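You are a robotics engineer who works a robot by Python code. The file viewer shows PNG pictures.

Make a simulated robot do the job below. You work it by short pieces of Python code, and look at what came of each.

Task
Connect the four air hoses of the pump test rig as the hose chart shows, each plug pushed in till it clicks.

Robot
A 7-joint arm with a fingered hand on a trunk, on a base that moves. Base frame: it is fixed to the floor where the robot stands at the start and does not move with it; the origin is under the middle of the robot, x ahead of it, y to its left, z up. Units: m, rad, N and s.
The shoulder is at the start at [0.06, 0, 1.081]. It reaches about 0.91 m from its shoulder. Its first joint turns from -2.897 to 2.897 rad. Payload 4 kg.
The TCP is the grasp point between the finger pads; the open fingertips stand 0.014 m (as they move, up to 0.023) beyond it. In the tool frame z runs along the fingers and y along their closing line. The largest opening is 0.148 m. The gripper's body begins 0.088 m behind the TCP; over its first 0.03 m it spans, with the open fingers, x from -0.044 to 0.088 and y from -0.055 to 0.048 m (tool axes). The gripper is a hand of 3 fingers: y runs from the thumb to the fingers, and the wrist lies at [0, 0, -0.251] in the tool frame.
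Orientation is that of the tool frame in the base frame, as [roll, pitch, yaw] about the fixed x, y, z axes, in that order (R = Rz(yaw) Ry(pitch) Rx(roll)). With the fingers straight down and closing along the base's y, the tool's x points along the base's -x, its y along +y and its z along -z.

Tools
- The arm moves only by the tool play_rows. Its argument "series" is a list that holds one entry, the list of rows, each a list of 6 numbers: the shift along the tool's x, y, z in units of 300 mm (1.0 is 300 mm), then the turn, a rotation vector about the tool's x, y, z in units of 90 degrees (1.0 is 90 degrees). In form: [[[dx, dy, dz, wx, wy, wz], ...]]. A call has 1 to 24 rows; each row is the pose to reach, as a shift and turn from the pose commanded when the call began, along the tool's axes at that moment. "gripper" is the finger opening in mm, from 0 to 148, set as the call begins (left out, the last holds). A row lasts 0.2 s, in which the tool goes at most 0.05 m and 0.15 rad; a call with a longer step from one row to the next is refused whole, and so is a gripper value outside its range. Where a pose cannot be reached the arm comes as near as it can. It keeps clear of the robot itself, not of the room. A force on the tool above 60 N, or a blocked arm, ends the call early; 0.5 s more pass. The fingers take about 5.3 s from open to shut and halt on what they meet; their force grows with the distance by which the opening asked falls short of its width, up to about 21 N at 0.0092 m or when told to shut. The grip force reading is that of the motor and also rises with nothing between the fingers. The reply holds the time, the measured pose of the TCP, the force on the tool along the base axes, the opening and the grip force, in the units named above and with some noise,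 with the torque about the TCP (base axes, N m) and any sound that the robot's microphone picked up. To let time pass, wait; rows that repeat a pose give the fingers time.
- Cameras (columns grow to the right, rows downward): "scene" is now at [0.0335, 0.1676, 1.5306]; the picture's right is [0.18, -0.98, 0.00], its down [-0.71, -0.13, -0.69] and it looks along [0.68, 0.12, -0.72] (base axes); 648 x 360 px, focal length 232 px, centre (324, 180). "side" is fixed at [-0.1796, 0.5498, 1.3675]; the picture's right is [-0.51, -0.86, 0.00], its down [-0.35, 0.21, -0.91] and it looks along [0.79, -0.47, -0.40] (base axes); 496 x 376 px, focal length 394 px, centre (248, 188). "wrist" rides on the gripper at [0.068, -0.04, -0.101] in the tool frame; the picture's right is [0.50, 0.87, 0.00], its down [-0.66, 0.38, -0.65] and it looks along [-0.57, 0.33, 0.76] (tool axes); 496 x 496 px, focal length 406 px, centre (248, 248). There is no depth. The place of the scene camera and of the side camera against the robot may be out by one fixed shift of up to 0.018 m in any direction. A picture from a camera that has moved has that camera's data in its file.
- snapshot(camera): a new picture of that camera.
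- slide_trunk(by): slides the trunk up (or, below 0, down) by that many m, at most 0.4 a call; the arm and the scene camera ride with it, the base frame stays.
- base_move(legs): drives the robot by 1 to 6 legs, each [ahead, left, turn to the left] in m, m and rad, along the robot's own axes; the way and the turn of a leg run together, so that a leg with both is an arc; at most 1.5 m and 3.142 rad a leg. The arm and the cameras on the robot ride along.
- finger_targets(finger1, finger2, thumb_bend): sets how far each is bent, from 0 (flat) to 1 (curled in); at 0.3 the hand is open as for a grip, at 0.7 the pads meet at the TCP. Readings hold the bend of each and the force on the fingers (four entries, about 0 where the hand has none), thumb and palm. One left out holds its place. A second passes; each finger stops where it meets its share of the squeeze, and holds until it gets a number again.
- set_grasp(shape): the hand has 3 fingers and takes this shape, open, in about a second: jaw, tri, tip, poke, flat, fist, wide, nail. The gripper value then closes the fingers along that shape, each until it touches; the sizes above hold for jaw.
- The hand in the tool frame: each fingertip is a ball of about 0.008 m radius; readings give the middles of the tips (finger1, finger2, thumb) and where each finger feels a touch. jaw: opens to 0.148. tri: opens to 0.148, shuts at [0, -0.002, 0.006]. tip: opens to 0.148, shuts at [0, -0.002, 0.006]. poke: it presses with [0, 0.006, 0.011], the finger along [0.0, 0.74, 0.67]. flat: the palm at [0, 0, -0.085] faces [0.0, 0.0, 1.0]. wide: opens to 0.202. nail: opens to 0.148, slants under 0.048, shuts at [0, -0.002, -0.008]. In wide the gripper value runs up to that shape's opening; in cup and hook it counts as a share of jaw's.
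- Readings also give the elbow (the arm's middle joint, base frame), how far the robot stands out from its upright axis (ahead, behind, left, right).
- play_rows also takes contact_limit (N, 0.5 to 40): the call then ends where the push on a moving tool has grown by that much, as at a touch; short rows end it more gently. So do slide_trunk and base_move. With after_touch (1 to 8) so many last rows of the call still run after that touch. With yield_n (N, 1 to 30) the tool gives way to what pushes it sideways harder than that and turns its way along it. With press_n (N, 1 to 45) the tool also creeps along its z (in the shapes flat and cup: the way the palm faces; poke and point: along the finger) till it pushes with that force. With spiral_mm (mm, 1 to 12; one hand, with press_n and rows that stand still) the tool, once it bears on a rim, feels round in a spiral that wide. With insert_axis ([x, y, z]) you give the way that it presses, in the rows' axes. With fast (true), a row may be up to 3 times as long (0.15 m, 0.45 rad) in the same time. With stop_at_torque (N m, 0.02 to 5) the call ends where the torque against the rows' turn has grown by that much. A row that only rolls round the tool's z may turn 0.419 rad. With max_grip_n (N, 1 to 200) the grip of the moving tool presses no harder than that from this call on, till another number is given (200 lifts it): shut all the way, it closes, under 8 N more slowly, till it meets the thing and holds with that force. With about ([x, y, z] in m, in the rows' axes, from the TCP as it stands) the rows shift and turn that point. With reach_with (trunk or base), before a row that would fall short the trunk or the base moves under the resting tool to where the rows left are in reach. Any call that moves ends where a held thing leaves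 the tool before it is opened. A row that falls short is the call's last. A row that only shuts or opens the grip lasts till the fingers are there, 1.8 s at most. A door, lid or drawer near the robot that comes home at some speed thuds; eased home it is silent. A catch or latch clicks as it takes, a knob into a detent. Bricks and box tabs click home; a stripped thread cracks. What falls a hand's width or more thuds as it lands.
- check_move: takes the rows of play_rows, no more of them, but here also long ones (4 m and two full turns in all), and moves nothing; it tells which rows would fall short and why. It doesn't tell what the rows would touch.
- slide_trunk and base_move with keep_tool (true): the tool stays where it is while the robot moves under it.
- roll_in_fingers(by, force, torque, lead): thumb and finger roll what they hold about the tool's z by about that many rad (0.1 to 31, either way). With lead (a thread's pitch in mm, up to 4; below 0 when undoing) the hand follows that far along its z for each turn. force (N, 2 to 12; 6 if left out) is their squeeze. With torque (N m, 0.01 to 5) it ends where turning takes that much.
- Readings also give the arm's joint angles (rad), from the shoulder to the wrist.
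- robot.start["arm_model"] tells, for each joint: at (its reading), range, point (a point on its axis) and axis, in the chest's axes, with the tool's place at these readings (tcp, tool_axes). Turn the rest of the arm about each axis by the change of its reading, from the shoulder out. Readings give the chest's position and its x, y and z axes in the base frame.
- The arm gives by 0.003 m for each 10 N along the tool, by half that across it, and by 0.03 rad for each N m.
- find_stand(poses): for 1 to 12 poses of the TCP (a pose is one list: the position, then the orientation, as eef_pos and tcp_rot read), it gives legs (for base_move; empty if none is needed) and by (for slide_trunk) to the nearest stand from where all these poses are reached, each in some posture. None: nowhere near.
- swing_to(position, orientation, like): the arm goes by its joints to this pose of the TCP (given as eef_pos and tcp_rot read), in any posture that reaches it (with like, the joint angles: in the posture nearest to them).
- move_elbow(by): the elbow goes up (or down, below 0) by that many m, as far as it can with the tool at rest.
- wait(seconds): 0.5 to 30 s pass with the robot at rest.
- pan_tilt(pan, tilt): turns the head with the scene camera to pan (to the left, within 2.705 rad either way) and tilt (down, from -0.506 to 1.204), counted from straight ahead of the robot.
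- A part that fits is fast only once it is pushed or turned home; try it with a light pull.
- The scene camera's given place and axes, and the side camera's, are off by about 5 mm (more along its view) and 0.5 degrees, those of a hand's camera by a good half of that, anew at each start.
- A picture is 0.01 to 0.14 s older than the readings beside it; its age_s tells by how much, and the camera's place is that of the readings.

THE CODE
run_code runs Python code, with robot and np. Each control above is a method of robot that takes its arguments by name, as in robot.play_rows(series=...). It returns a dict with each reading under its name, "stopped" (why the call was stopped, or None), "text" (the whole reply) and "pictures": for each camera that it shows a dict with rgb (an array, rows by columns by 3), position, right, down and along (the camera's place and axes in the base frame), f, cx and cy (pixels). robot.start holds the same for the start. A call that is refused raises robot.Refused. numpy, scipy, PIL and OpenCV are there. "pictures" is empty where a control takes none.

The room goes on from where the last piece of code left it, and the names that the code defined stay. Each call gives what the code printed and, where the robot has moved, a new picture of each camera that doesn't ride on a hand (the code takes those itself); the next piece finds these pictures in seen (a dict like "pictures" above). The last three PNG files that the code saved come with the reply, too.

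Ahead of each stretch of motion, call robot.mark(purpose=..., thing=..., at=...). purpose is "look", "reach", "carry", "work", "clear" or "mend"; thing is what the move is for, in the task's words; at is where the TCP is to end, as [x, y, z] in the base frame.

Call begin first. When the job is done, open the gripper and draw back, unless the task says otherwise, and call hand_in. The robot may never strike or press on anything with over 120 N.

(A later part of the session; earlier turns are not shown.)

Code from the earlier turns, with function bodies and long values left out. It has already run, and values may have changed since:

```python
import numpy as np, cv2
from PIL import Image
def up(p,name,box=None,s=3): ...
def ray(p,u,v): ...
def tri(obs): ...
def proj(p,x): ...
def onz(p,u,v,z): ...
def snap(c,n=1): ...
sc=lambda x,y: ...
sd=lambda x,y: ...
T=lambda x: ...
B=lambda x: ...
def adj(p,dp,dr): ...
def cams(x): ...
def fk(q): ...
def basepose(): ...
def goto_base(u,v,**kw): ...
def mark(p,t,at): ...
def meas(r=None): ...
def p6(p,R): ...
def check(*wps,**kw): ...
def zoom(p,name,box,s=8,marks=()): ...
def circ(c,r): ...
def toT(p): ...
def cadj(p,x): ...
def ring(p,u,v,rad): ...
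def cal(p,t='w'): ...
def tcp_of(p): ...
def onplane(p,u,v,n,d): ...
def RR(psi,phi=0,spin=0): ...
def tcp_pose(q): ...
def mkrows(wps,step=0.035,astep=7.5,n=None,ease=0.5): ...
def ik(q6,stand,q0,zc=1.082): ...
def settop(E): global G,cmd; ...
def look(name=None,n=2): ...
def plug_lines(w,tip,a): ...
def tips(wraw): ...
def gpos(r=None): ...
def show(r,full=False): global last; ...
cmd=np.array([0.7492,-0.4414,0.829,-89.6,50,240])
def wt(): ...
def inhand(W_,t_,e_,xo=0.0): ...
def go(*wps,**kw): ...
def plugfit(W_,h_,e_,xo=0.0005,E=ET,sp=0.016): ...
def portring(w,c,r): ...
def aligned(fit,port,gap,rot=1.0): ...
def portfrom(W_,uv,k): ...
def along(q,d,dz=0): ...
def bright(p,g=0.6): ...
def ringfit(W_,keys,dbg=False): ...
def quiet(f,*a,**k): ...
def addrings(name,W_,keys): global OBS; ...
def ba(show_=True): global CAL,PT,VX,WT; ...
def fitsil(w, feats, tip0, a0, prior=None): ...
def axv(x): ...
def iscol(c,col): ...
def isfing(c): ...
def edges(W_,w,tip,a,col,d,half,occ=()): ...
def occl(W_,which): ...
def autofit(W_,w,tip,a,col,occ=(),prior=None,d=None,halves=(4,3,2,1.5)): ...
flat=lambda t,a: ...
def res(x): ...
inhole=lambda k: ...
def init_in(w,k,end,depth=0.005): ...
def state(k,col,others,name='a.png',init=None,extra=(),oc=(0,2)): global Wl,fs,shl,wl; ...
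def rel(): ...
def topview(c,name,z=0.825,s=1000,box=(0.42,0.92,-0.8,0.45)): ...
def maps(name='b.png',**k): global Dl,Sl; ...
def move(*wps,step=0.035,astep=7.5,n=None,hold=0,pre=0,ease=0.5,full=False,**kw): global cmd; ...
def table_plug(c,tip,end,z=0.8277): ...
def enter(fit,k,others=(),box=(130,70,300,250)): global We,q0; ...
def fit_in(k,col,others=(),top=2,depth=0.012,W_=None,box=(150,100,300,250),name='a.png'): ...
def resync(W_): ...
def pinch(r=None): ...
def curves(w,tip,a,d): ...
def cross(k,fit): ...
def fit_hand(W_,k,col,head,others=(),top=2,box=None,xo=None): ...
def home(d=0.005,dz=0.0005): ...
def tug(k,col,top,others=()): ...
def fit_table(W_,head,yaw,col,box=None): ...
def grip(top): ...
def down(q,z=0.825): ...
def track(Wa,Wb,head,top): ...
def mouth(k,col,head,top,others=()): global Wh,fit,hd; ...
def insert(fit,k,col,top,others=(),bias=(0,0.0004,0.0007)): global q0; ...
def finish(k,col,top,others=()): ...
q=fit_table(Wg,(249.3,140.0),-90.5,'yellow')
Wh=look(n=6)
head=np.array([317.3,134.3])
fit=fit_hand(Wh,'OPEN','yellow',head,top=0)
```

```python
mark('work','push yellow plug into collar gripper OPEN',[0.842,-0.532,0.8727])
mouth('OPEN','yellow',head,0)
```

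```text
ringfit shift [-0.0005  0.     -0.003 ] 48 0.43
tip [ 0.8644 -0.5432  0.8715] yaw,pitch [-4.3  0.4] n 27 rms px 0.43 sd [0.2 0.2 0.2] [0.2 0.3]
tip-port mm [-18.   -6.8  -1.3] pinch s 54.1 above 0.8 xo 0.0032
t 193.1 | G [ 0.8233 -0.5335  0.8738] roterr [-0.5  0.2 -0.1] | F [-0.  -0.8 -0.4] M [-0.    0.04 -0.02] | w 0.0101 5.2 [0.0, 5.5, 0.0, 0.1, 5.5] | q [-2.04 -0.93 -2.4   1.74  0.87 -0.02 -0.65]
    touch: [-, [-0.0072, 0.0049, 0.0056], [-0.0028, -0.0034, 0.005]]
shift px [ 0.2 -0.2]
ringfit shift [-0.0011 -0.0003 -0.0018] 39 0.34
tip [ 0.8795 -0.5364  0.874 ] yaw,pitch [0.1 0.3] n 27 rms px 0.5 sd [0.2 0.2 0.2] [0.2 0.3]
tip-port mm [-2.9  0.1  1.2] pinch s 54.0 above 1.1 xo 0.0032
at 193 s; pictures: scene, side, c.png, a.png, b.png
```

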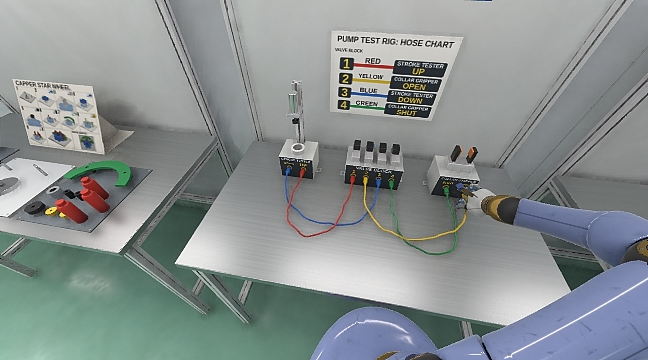

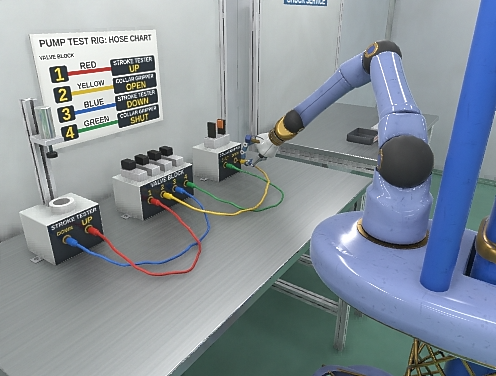

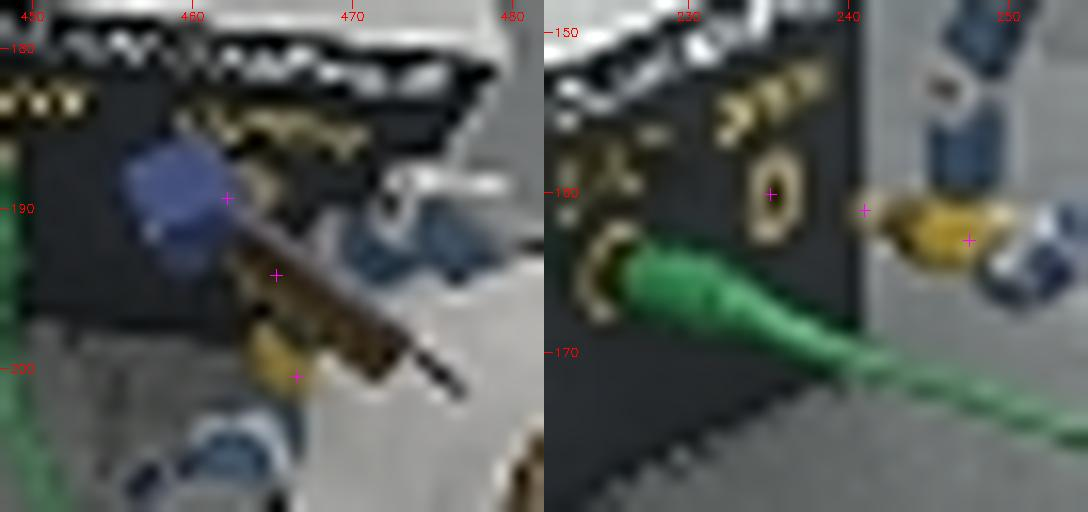

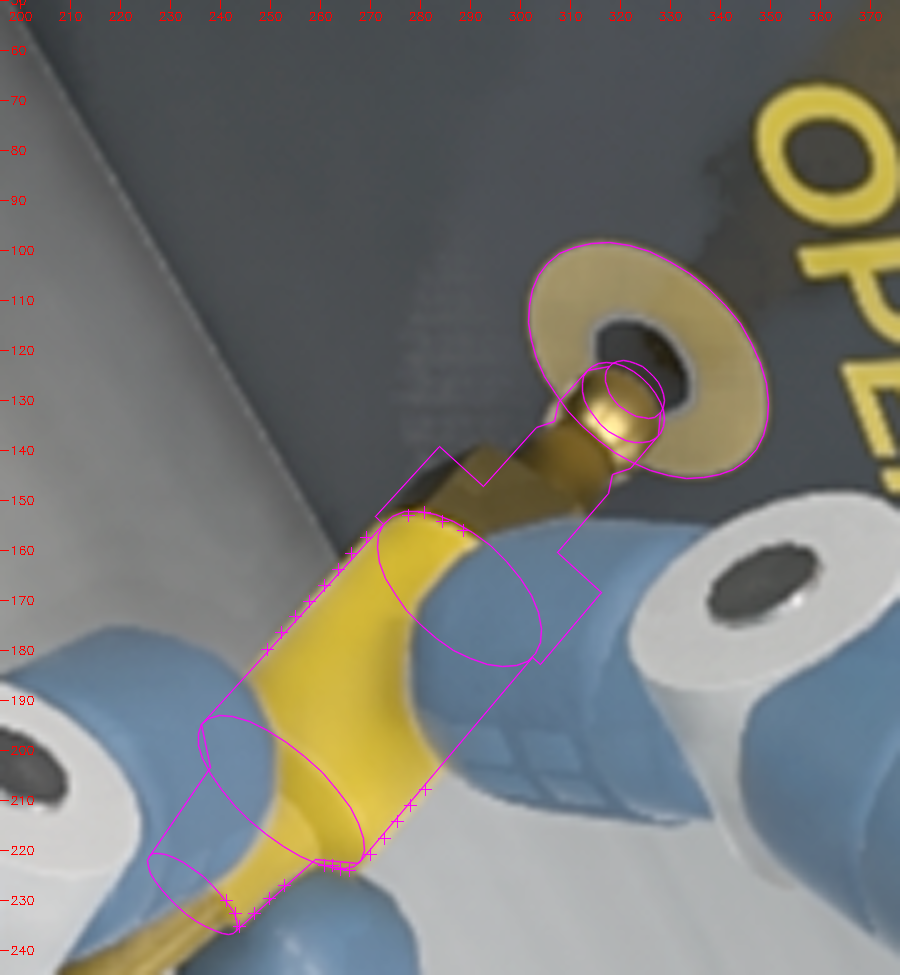

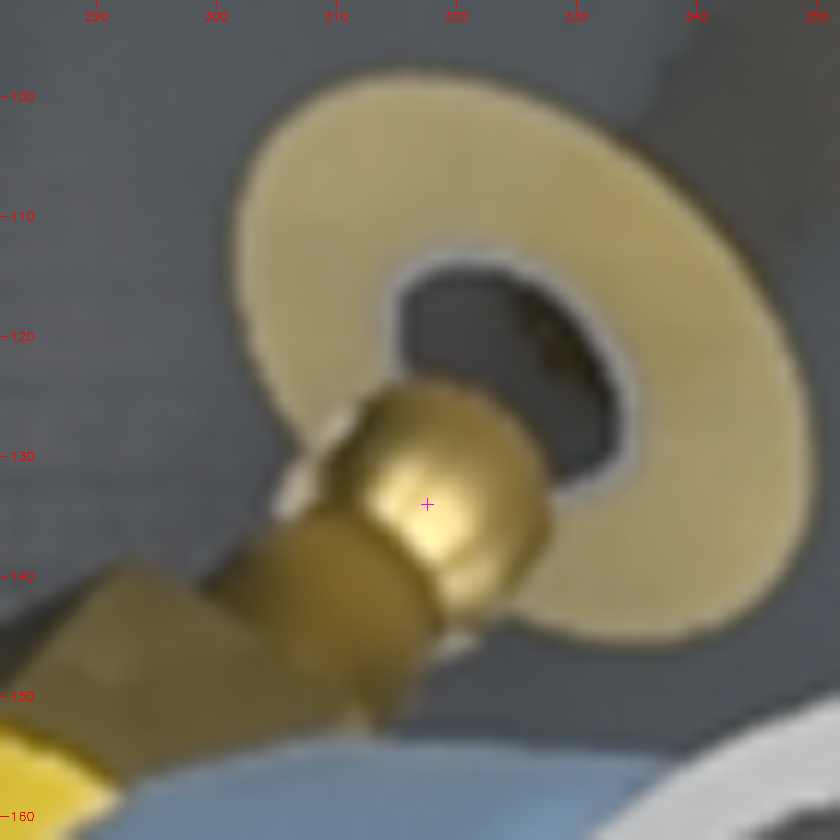

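```python
ok=insert(fit,'OPEN','yellow',0,bias=(0,0.0002,0.0007));print(ok)
```

```text
[ 0.0029  0.0001 -0.0005  0.      0.      0.    ]
t 194.4 | G [ 0.8307 -0.5317  0.8712] roterr [-0.5  0.2 -0.1] | F [-0.5  0.8  0.5] M [ 0.    0.03 -0.04] | w 0.0101 5.8 [0.1, 5.8, 0.0, 0.0, 5.6] | q [-2.07 -0.93 -2.43  1.71  0.87 -0.01 -0.64]
    touch: [-, [-0.0074, 0.0057, 0.0061], [-0.0031, -0.0027, 0.0043]]
in 0.004485114720204582
t 195.9 | G [ 0.8385 -0.5329  0.8734] roterr [-0.4  0.4 -0.1] | F [-8.6  0.9  0.2] M [ 0.02  0.08 -0.04] | w 0.0107 7.6 [0.0, 7.2, 0.0, 0.1, 8.4] | q [-2.12 -0.93 -2.48  1.68  0.89  0.02 -0.62]
    mean force: [-8.14, -3.75, 0.11]
    touch: [-, [-0.0075, 0.0048, 0.0063], [-0.0022, -0.004, 0.0059]]
[-8.9622 -0.0175  0.11  ]
t 197.0 | G [ 0.845 -0.533  0.873] roterr [-0.5  0.3 -0.1] | F [-11.5  -0.    0.2] M [ 0.03  0.03 -0.05] | w 0.0112 8.1 [0.0, 7.9, 0.1, 0.0, 9.3] | q [-2.15 -0.92 -2.51  1.66  0.89  0.04 -0.61]
    mean force: [-9.39, -5.04, 0.01]
    touch: [-, [-0.0079, 0.0048, 0.0077], [-0.0007, -0.0042, 0.0069]]
    heard: snap
went [0.0215 0.0001 0.0005] [-10.636   -0.6694   0.01  ] [ 0.8501 -0.5353  0.8764]
t 198.4 | G [ 0.8399 -0.532   0.8709] roterr [-0.4  0.1  0.1] | F [ 6.  -0.1  0.5] M [-0.03 -0.02  0.06] | w 0.0098 4.4 [0.0, 3.9, 0.0, 0.0, 4.0] | q [-2.1  -0.94 -2.46  1.69  0.88  0.01 -0.62]
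    mean force: [5.26, 2.26, 0.23]
    touch: [-, [-0.0074, 0.0029, 0.0065], [-0.0039, -0.0036, 0.007]]
pull [ 5.7233 -0.137   0.23  ]
tip [ 0.8968 -0.5359  0.8735] yaw,pitch [-1.7 -0.9] n 27 rms px 0.64 sd [0.4 0.4 0.6] [0.7 0.9]
tip-port mm [14.4  0.6  0.7] pinch s 55.4 above -1.1 centres above 1.2 sh [-0.0005  0.0008 -0.0011]
True
at 198 s; pictures: scene, side, a.png
```

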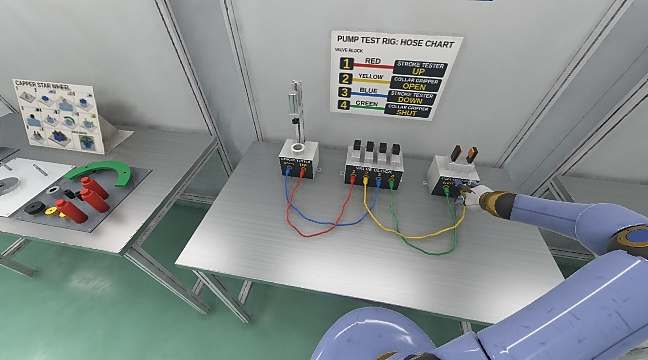

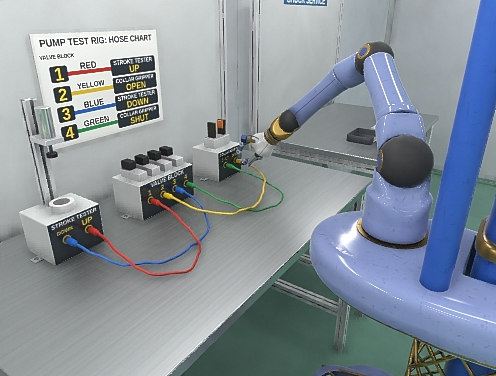

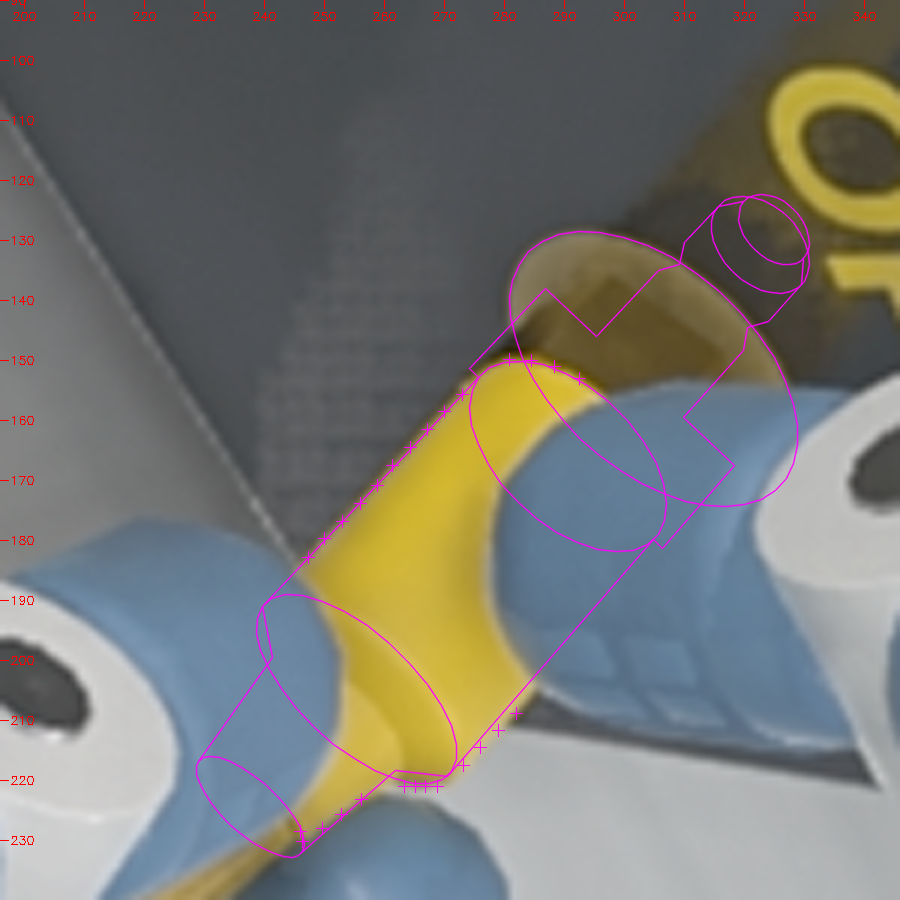

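```python
mark('clear','yellow hose plug in collar gripper OPEN',[0.66,-0.56,1.04])
r=go(cmd+[-0.012,0,0.025,0,0,0],[0.78,-0.535,0.93,1,47,0],step=0.02,pre=2,gripper=24,ease=0.2); Wa=look(n=3)
r=go([0.66,-0.56,1.04,0,47,0],step=0.014,gripper=100)
We=look(n=5)
Image.fromarray(np.hstack([bright(Wa,.7)['rgb'],bright(We,.7)['rgb']])).resize((1488,744),Image.LANCZOS).save('c.png')
Se=snap('scene',8);De=snap('side',8)
zoom(Se,'a.png',(265,20,495,265),5);zoom(De,'b.png',(10,25,300,290),4)
```

```text
t 200.5 | G [ 0.7801 -0.5349  0.9301] roterr [-0.3  0.2  0.2] | F [0.3 0.1 0.6] M [ 0.03 -0.01 -0.03] | w 0.0246 0.0 [0.0, 0.0, 0.0, 0.0, 0.0] | q [-1.92 -0.74 -2.36  1.89  0.88  0.06 -0.6 ]
t 203.3 | G [ 0.6604 -0.5588  1.0415] roterr [-0.4  0.3  0.1] | F [ 0.6 -0.1  0.4] M [ 0.    0.01 -0.02] | w 0.0991 0.0 [0.0, 0.0, 0.0, 0.0, 0.1] | q [-1.42 -0.32 -2.16  2.08  0.85  0.42 -0.51]
at 203 s; pictures: scene, side, c.png, a.png, b.png
```

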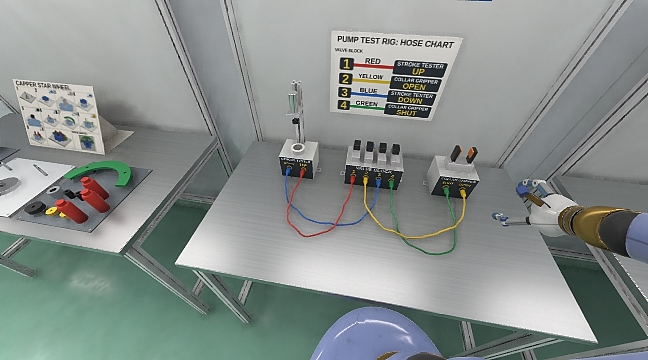

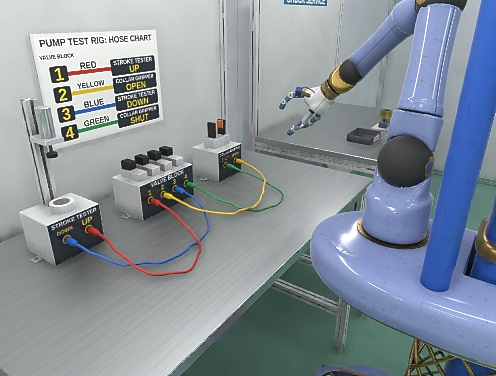

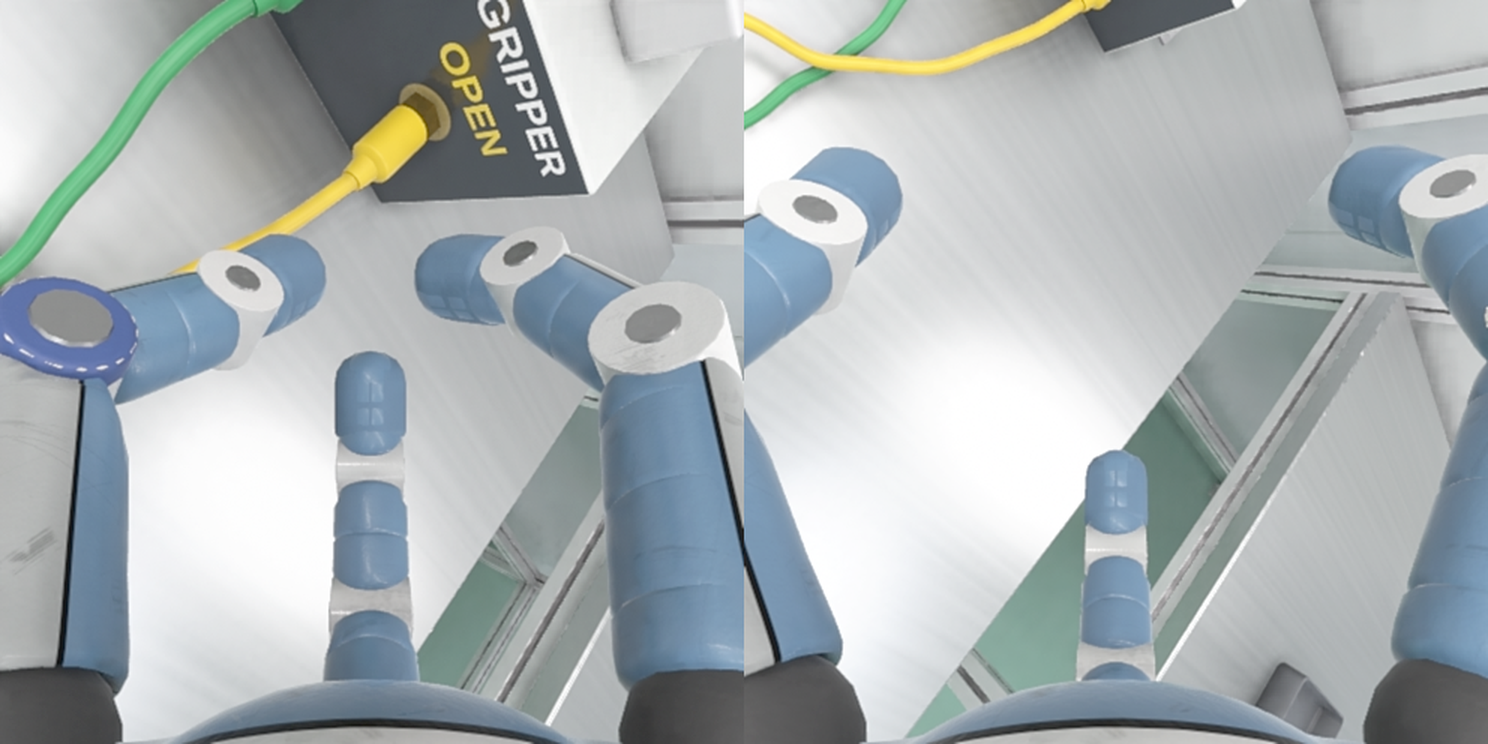

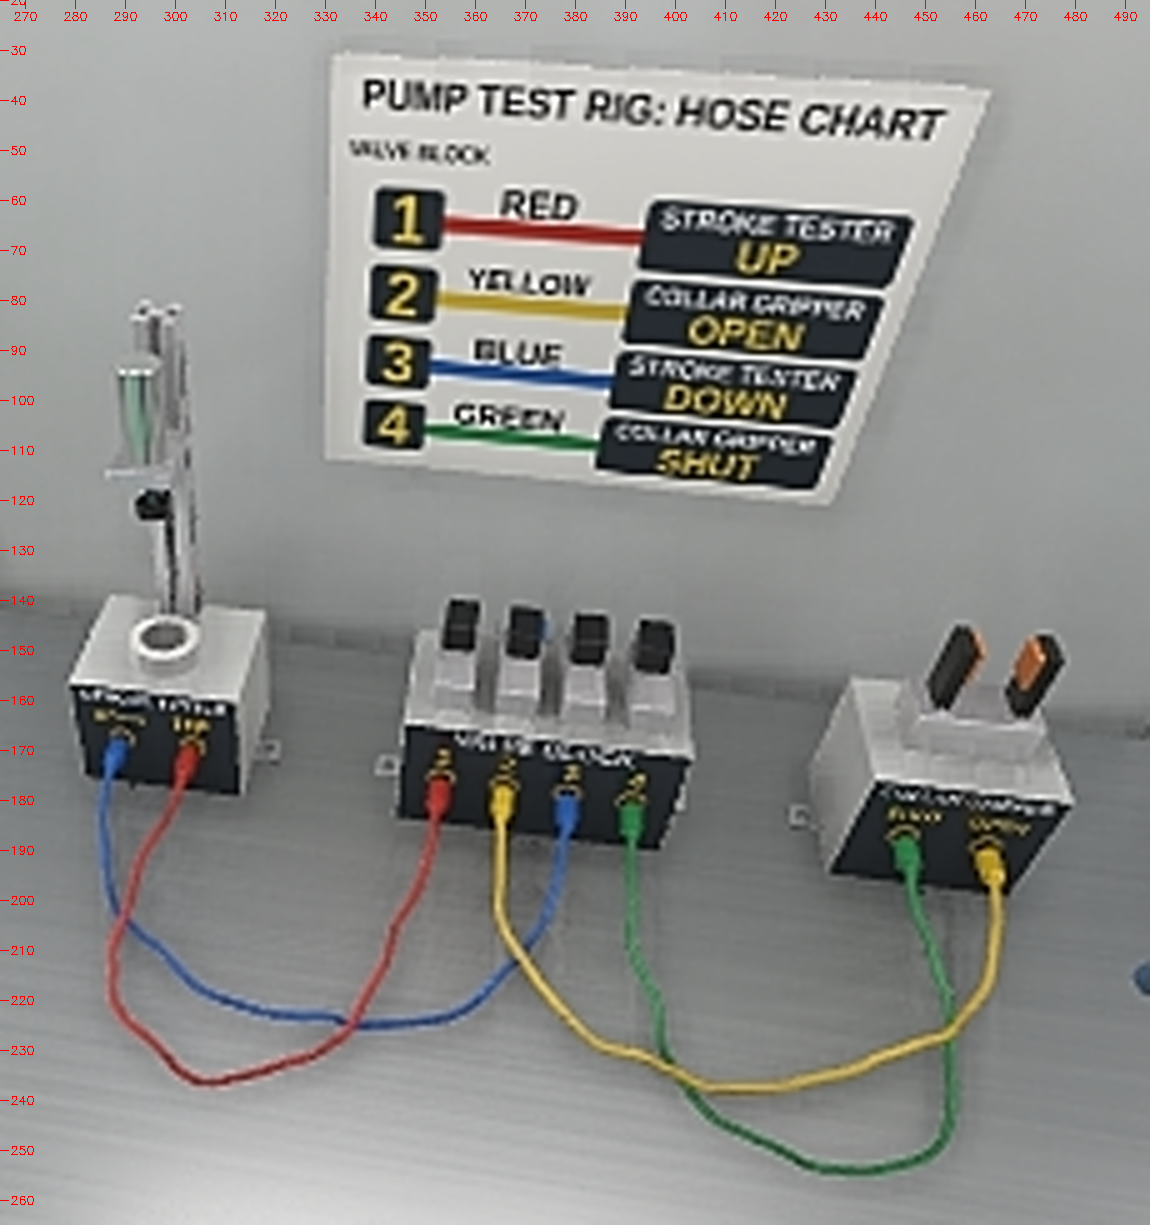

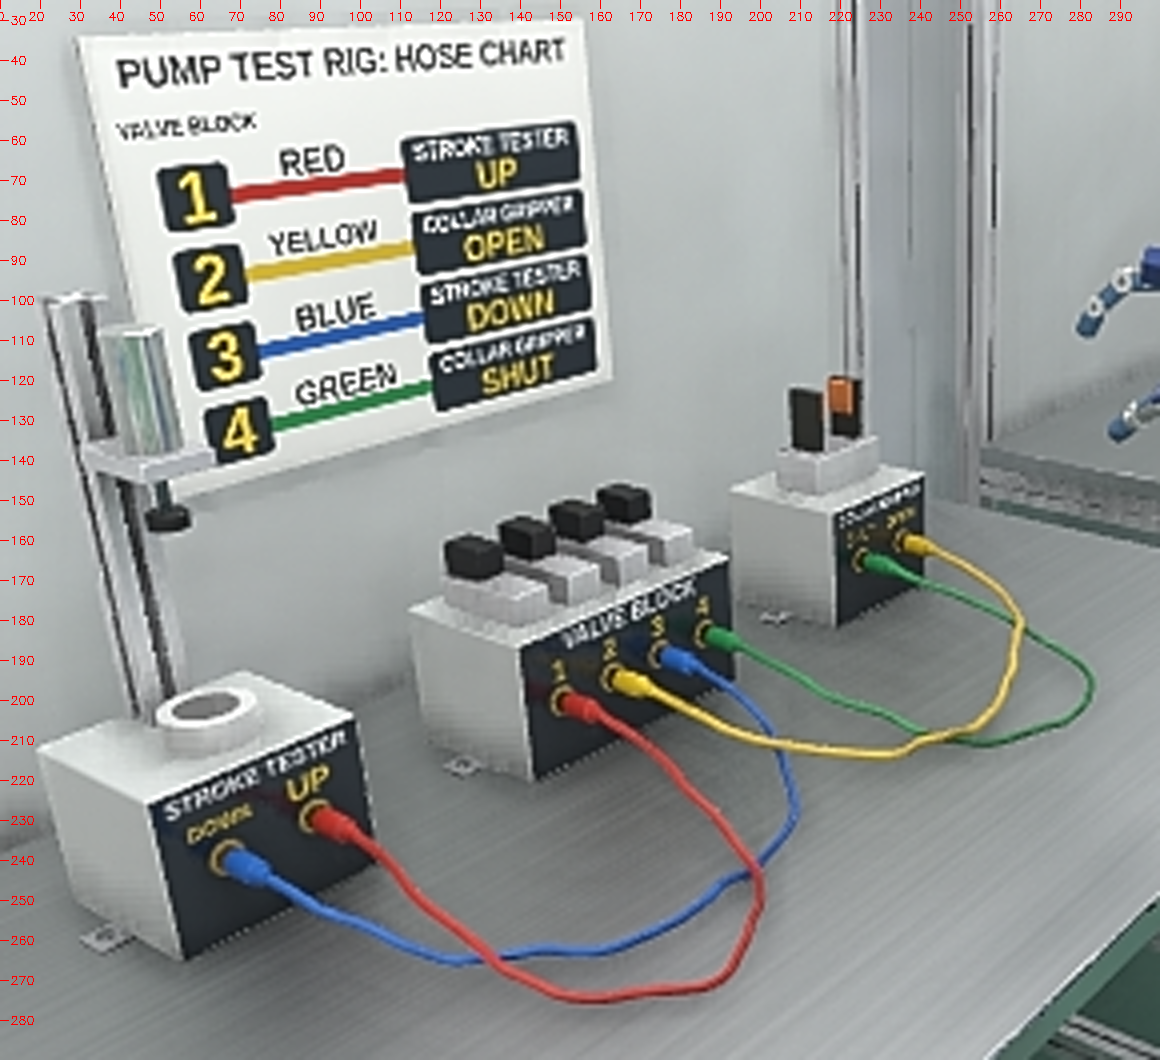

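```python
zoom(bright(Wa,.55),'a.png',(215,35,325,145),8)
zoom(De,'b.png',(130,140,260,220),9)
zoom(De,'c.png',(45,205,115,260),12)
```

```text
at 203 s; pictures: a.png, b.png, c.png
```

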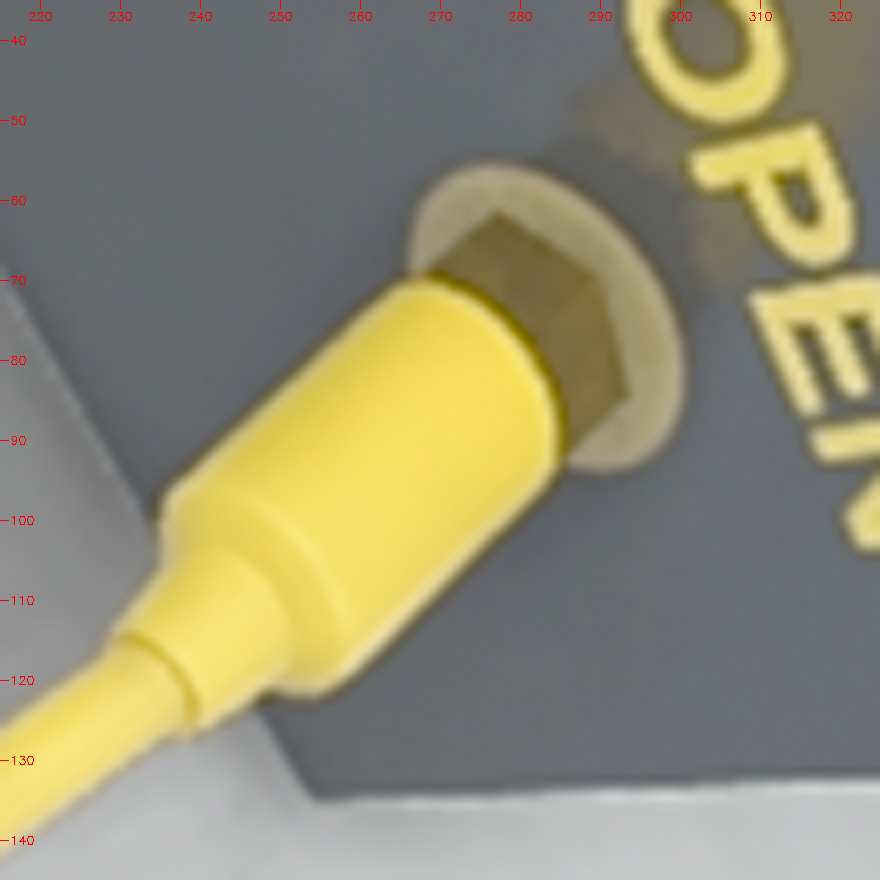

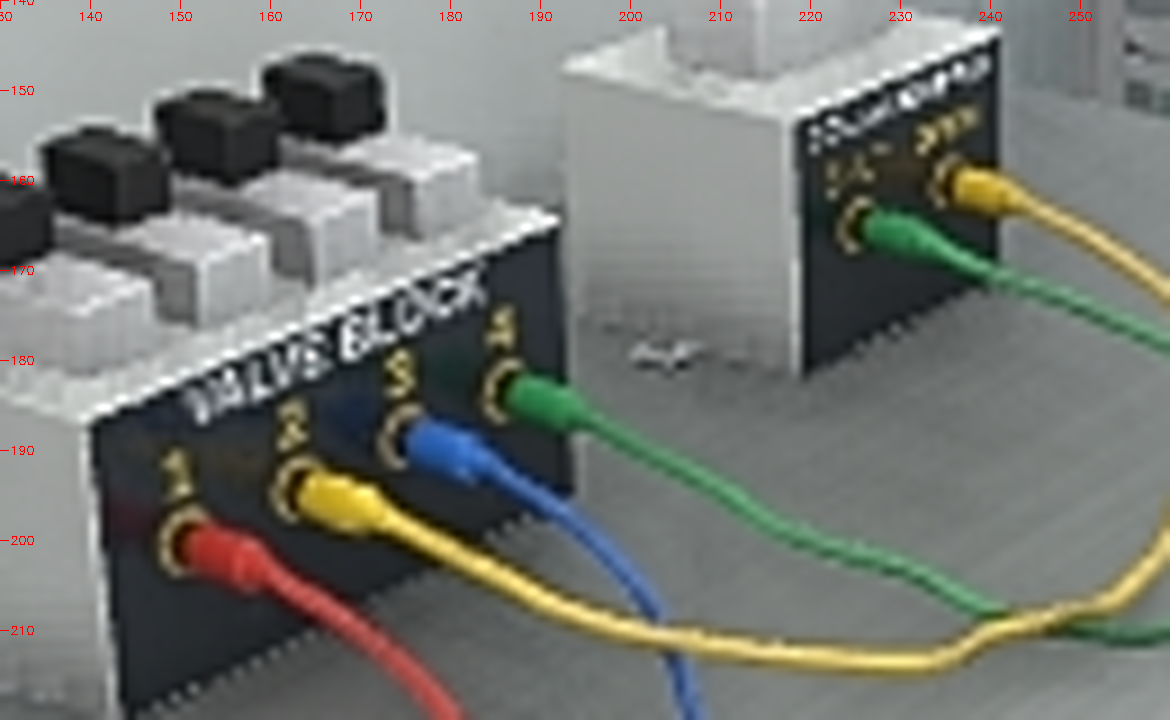

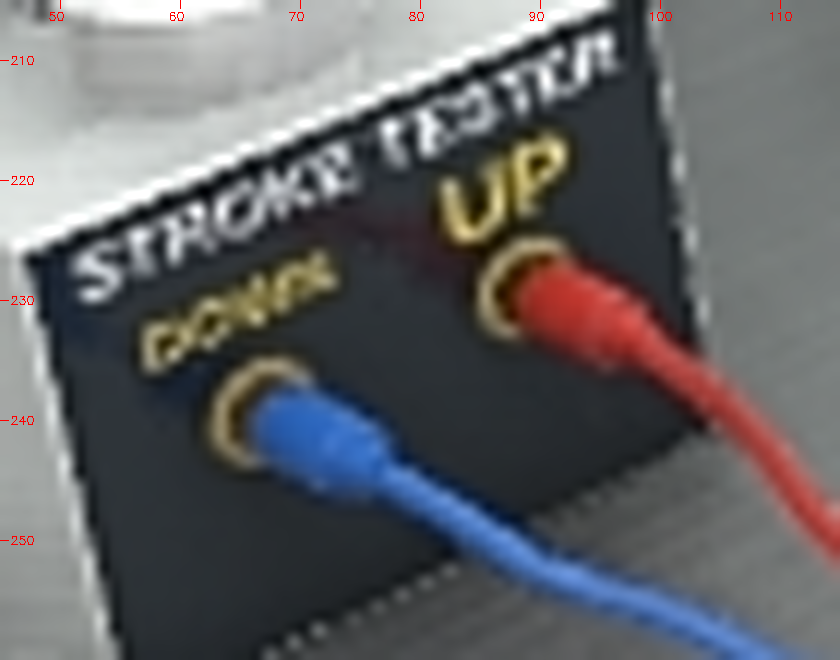

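Request:
hand_in()

```text
Handed in.
```

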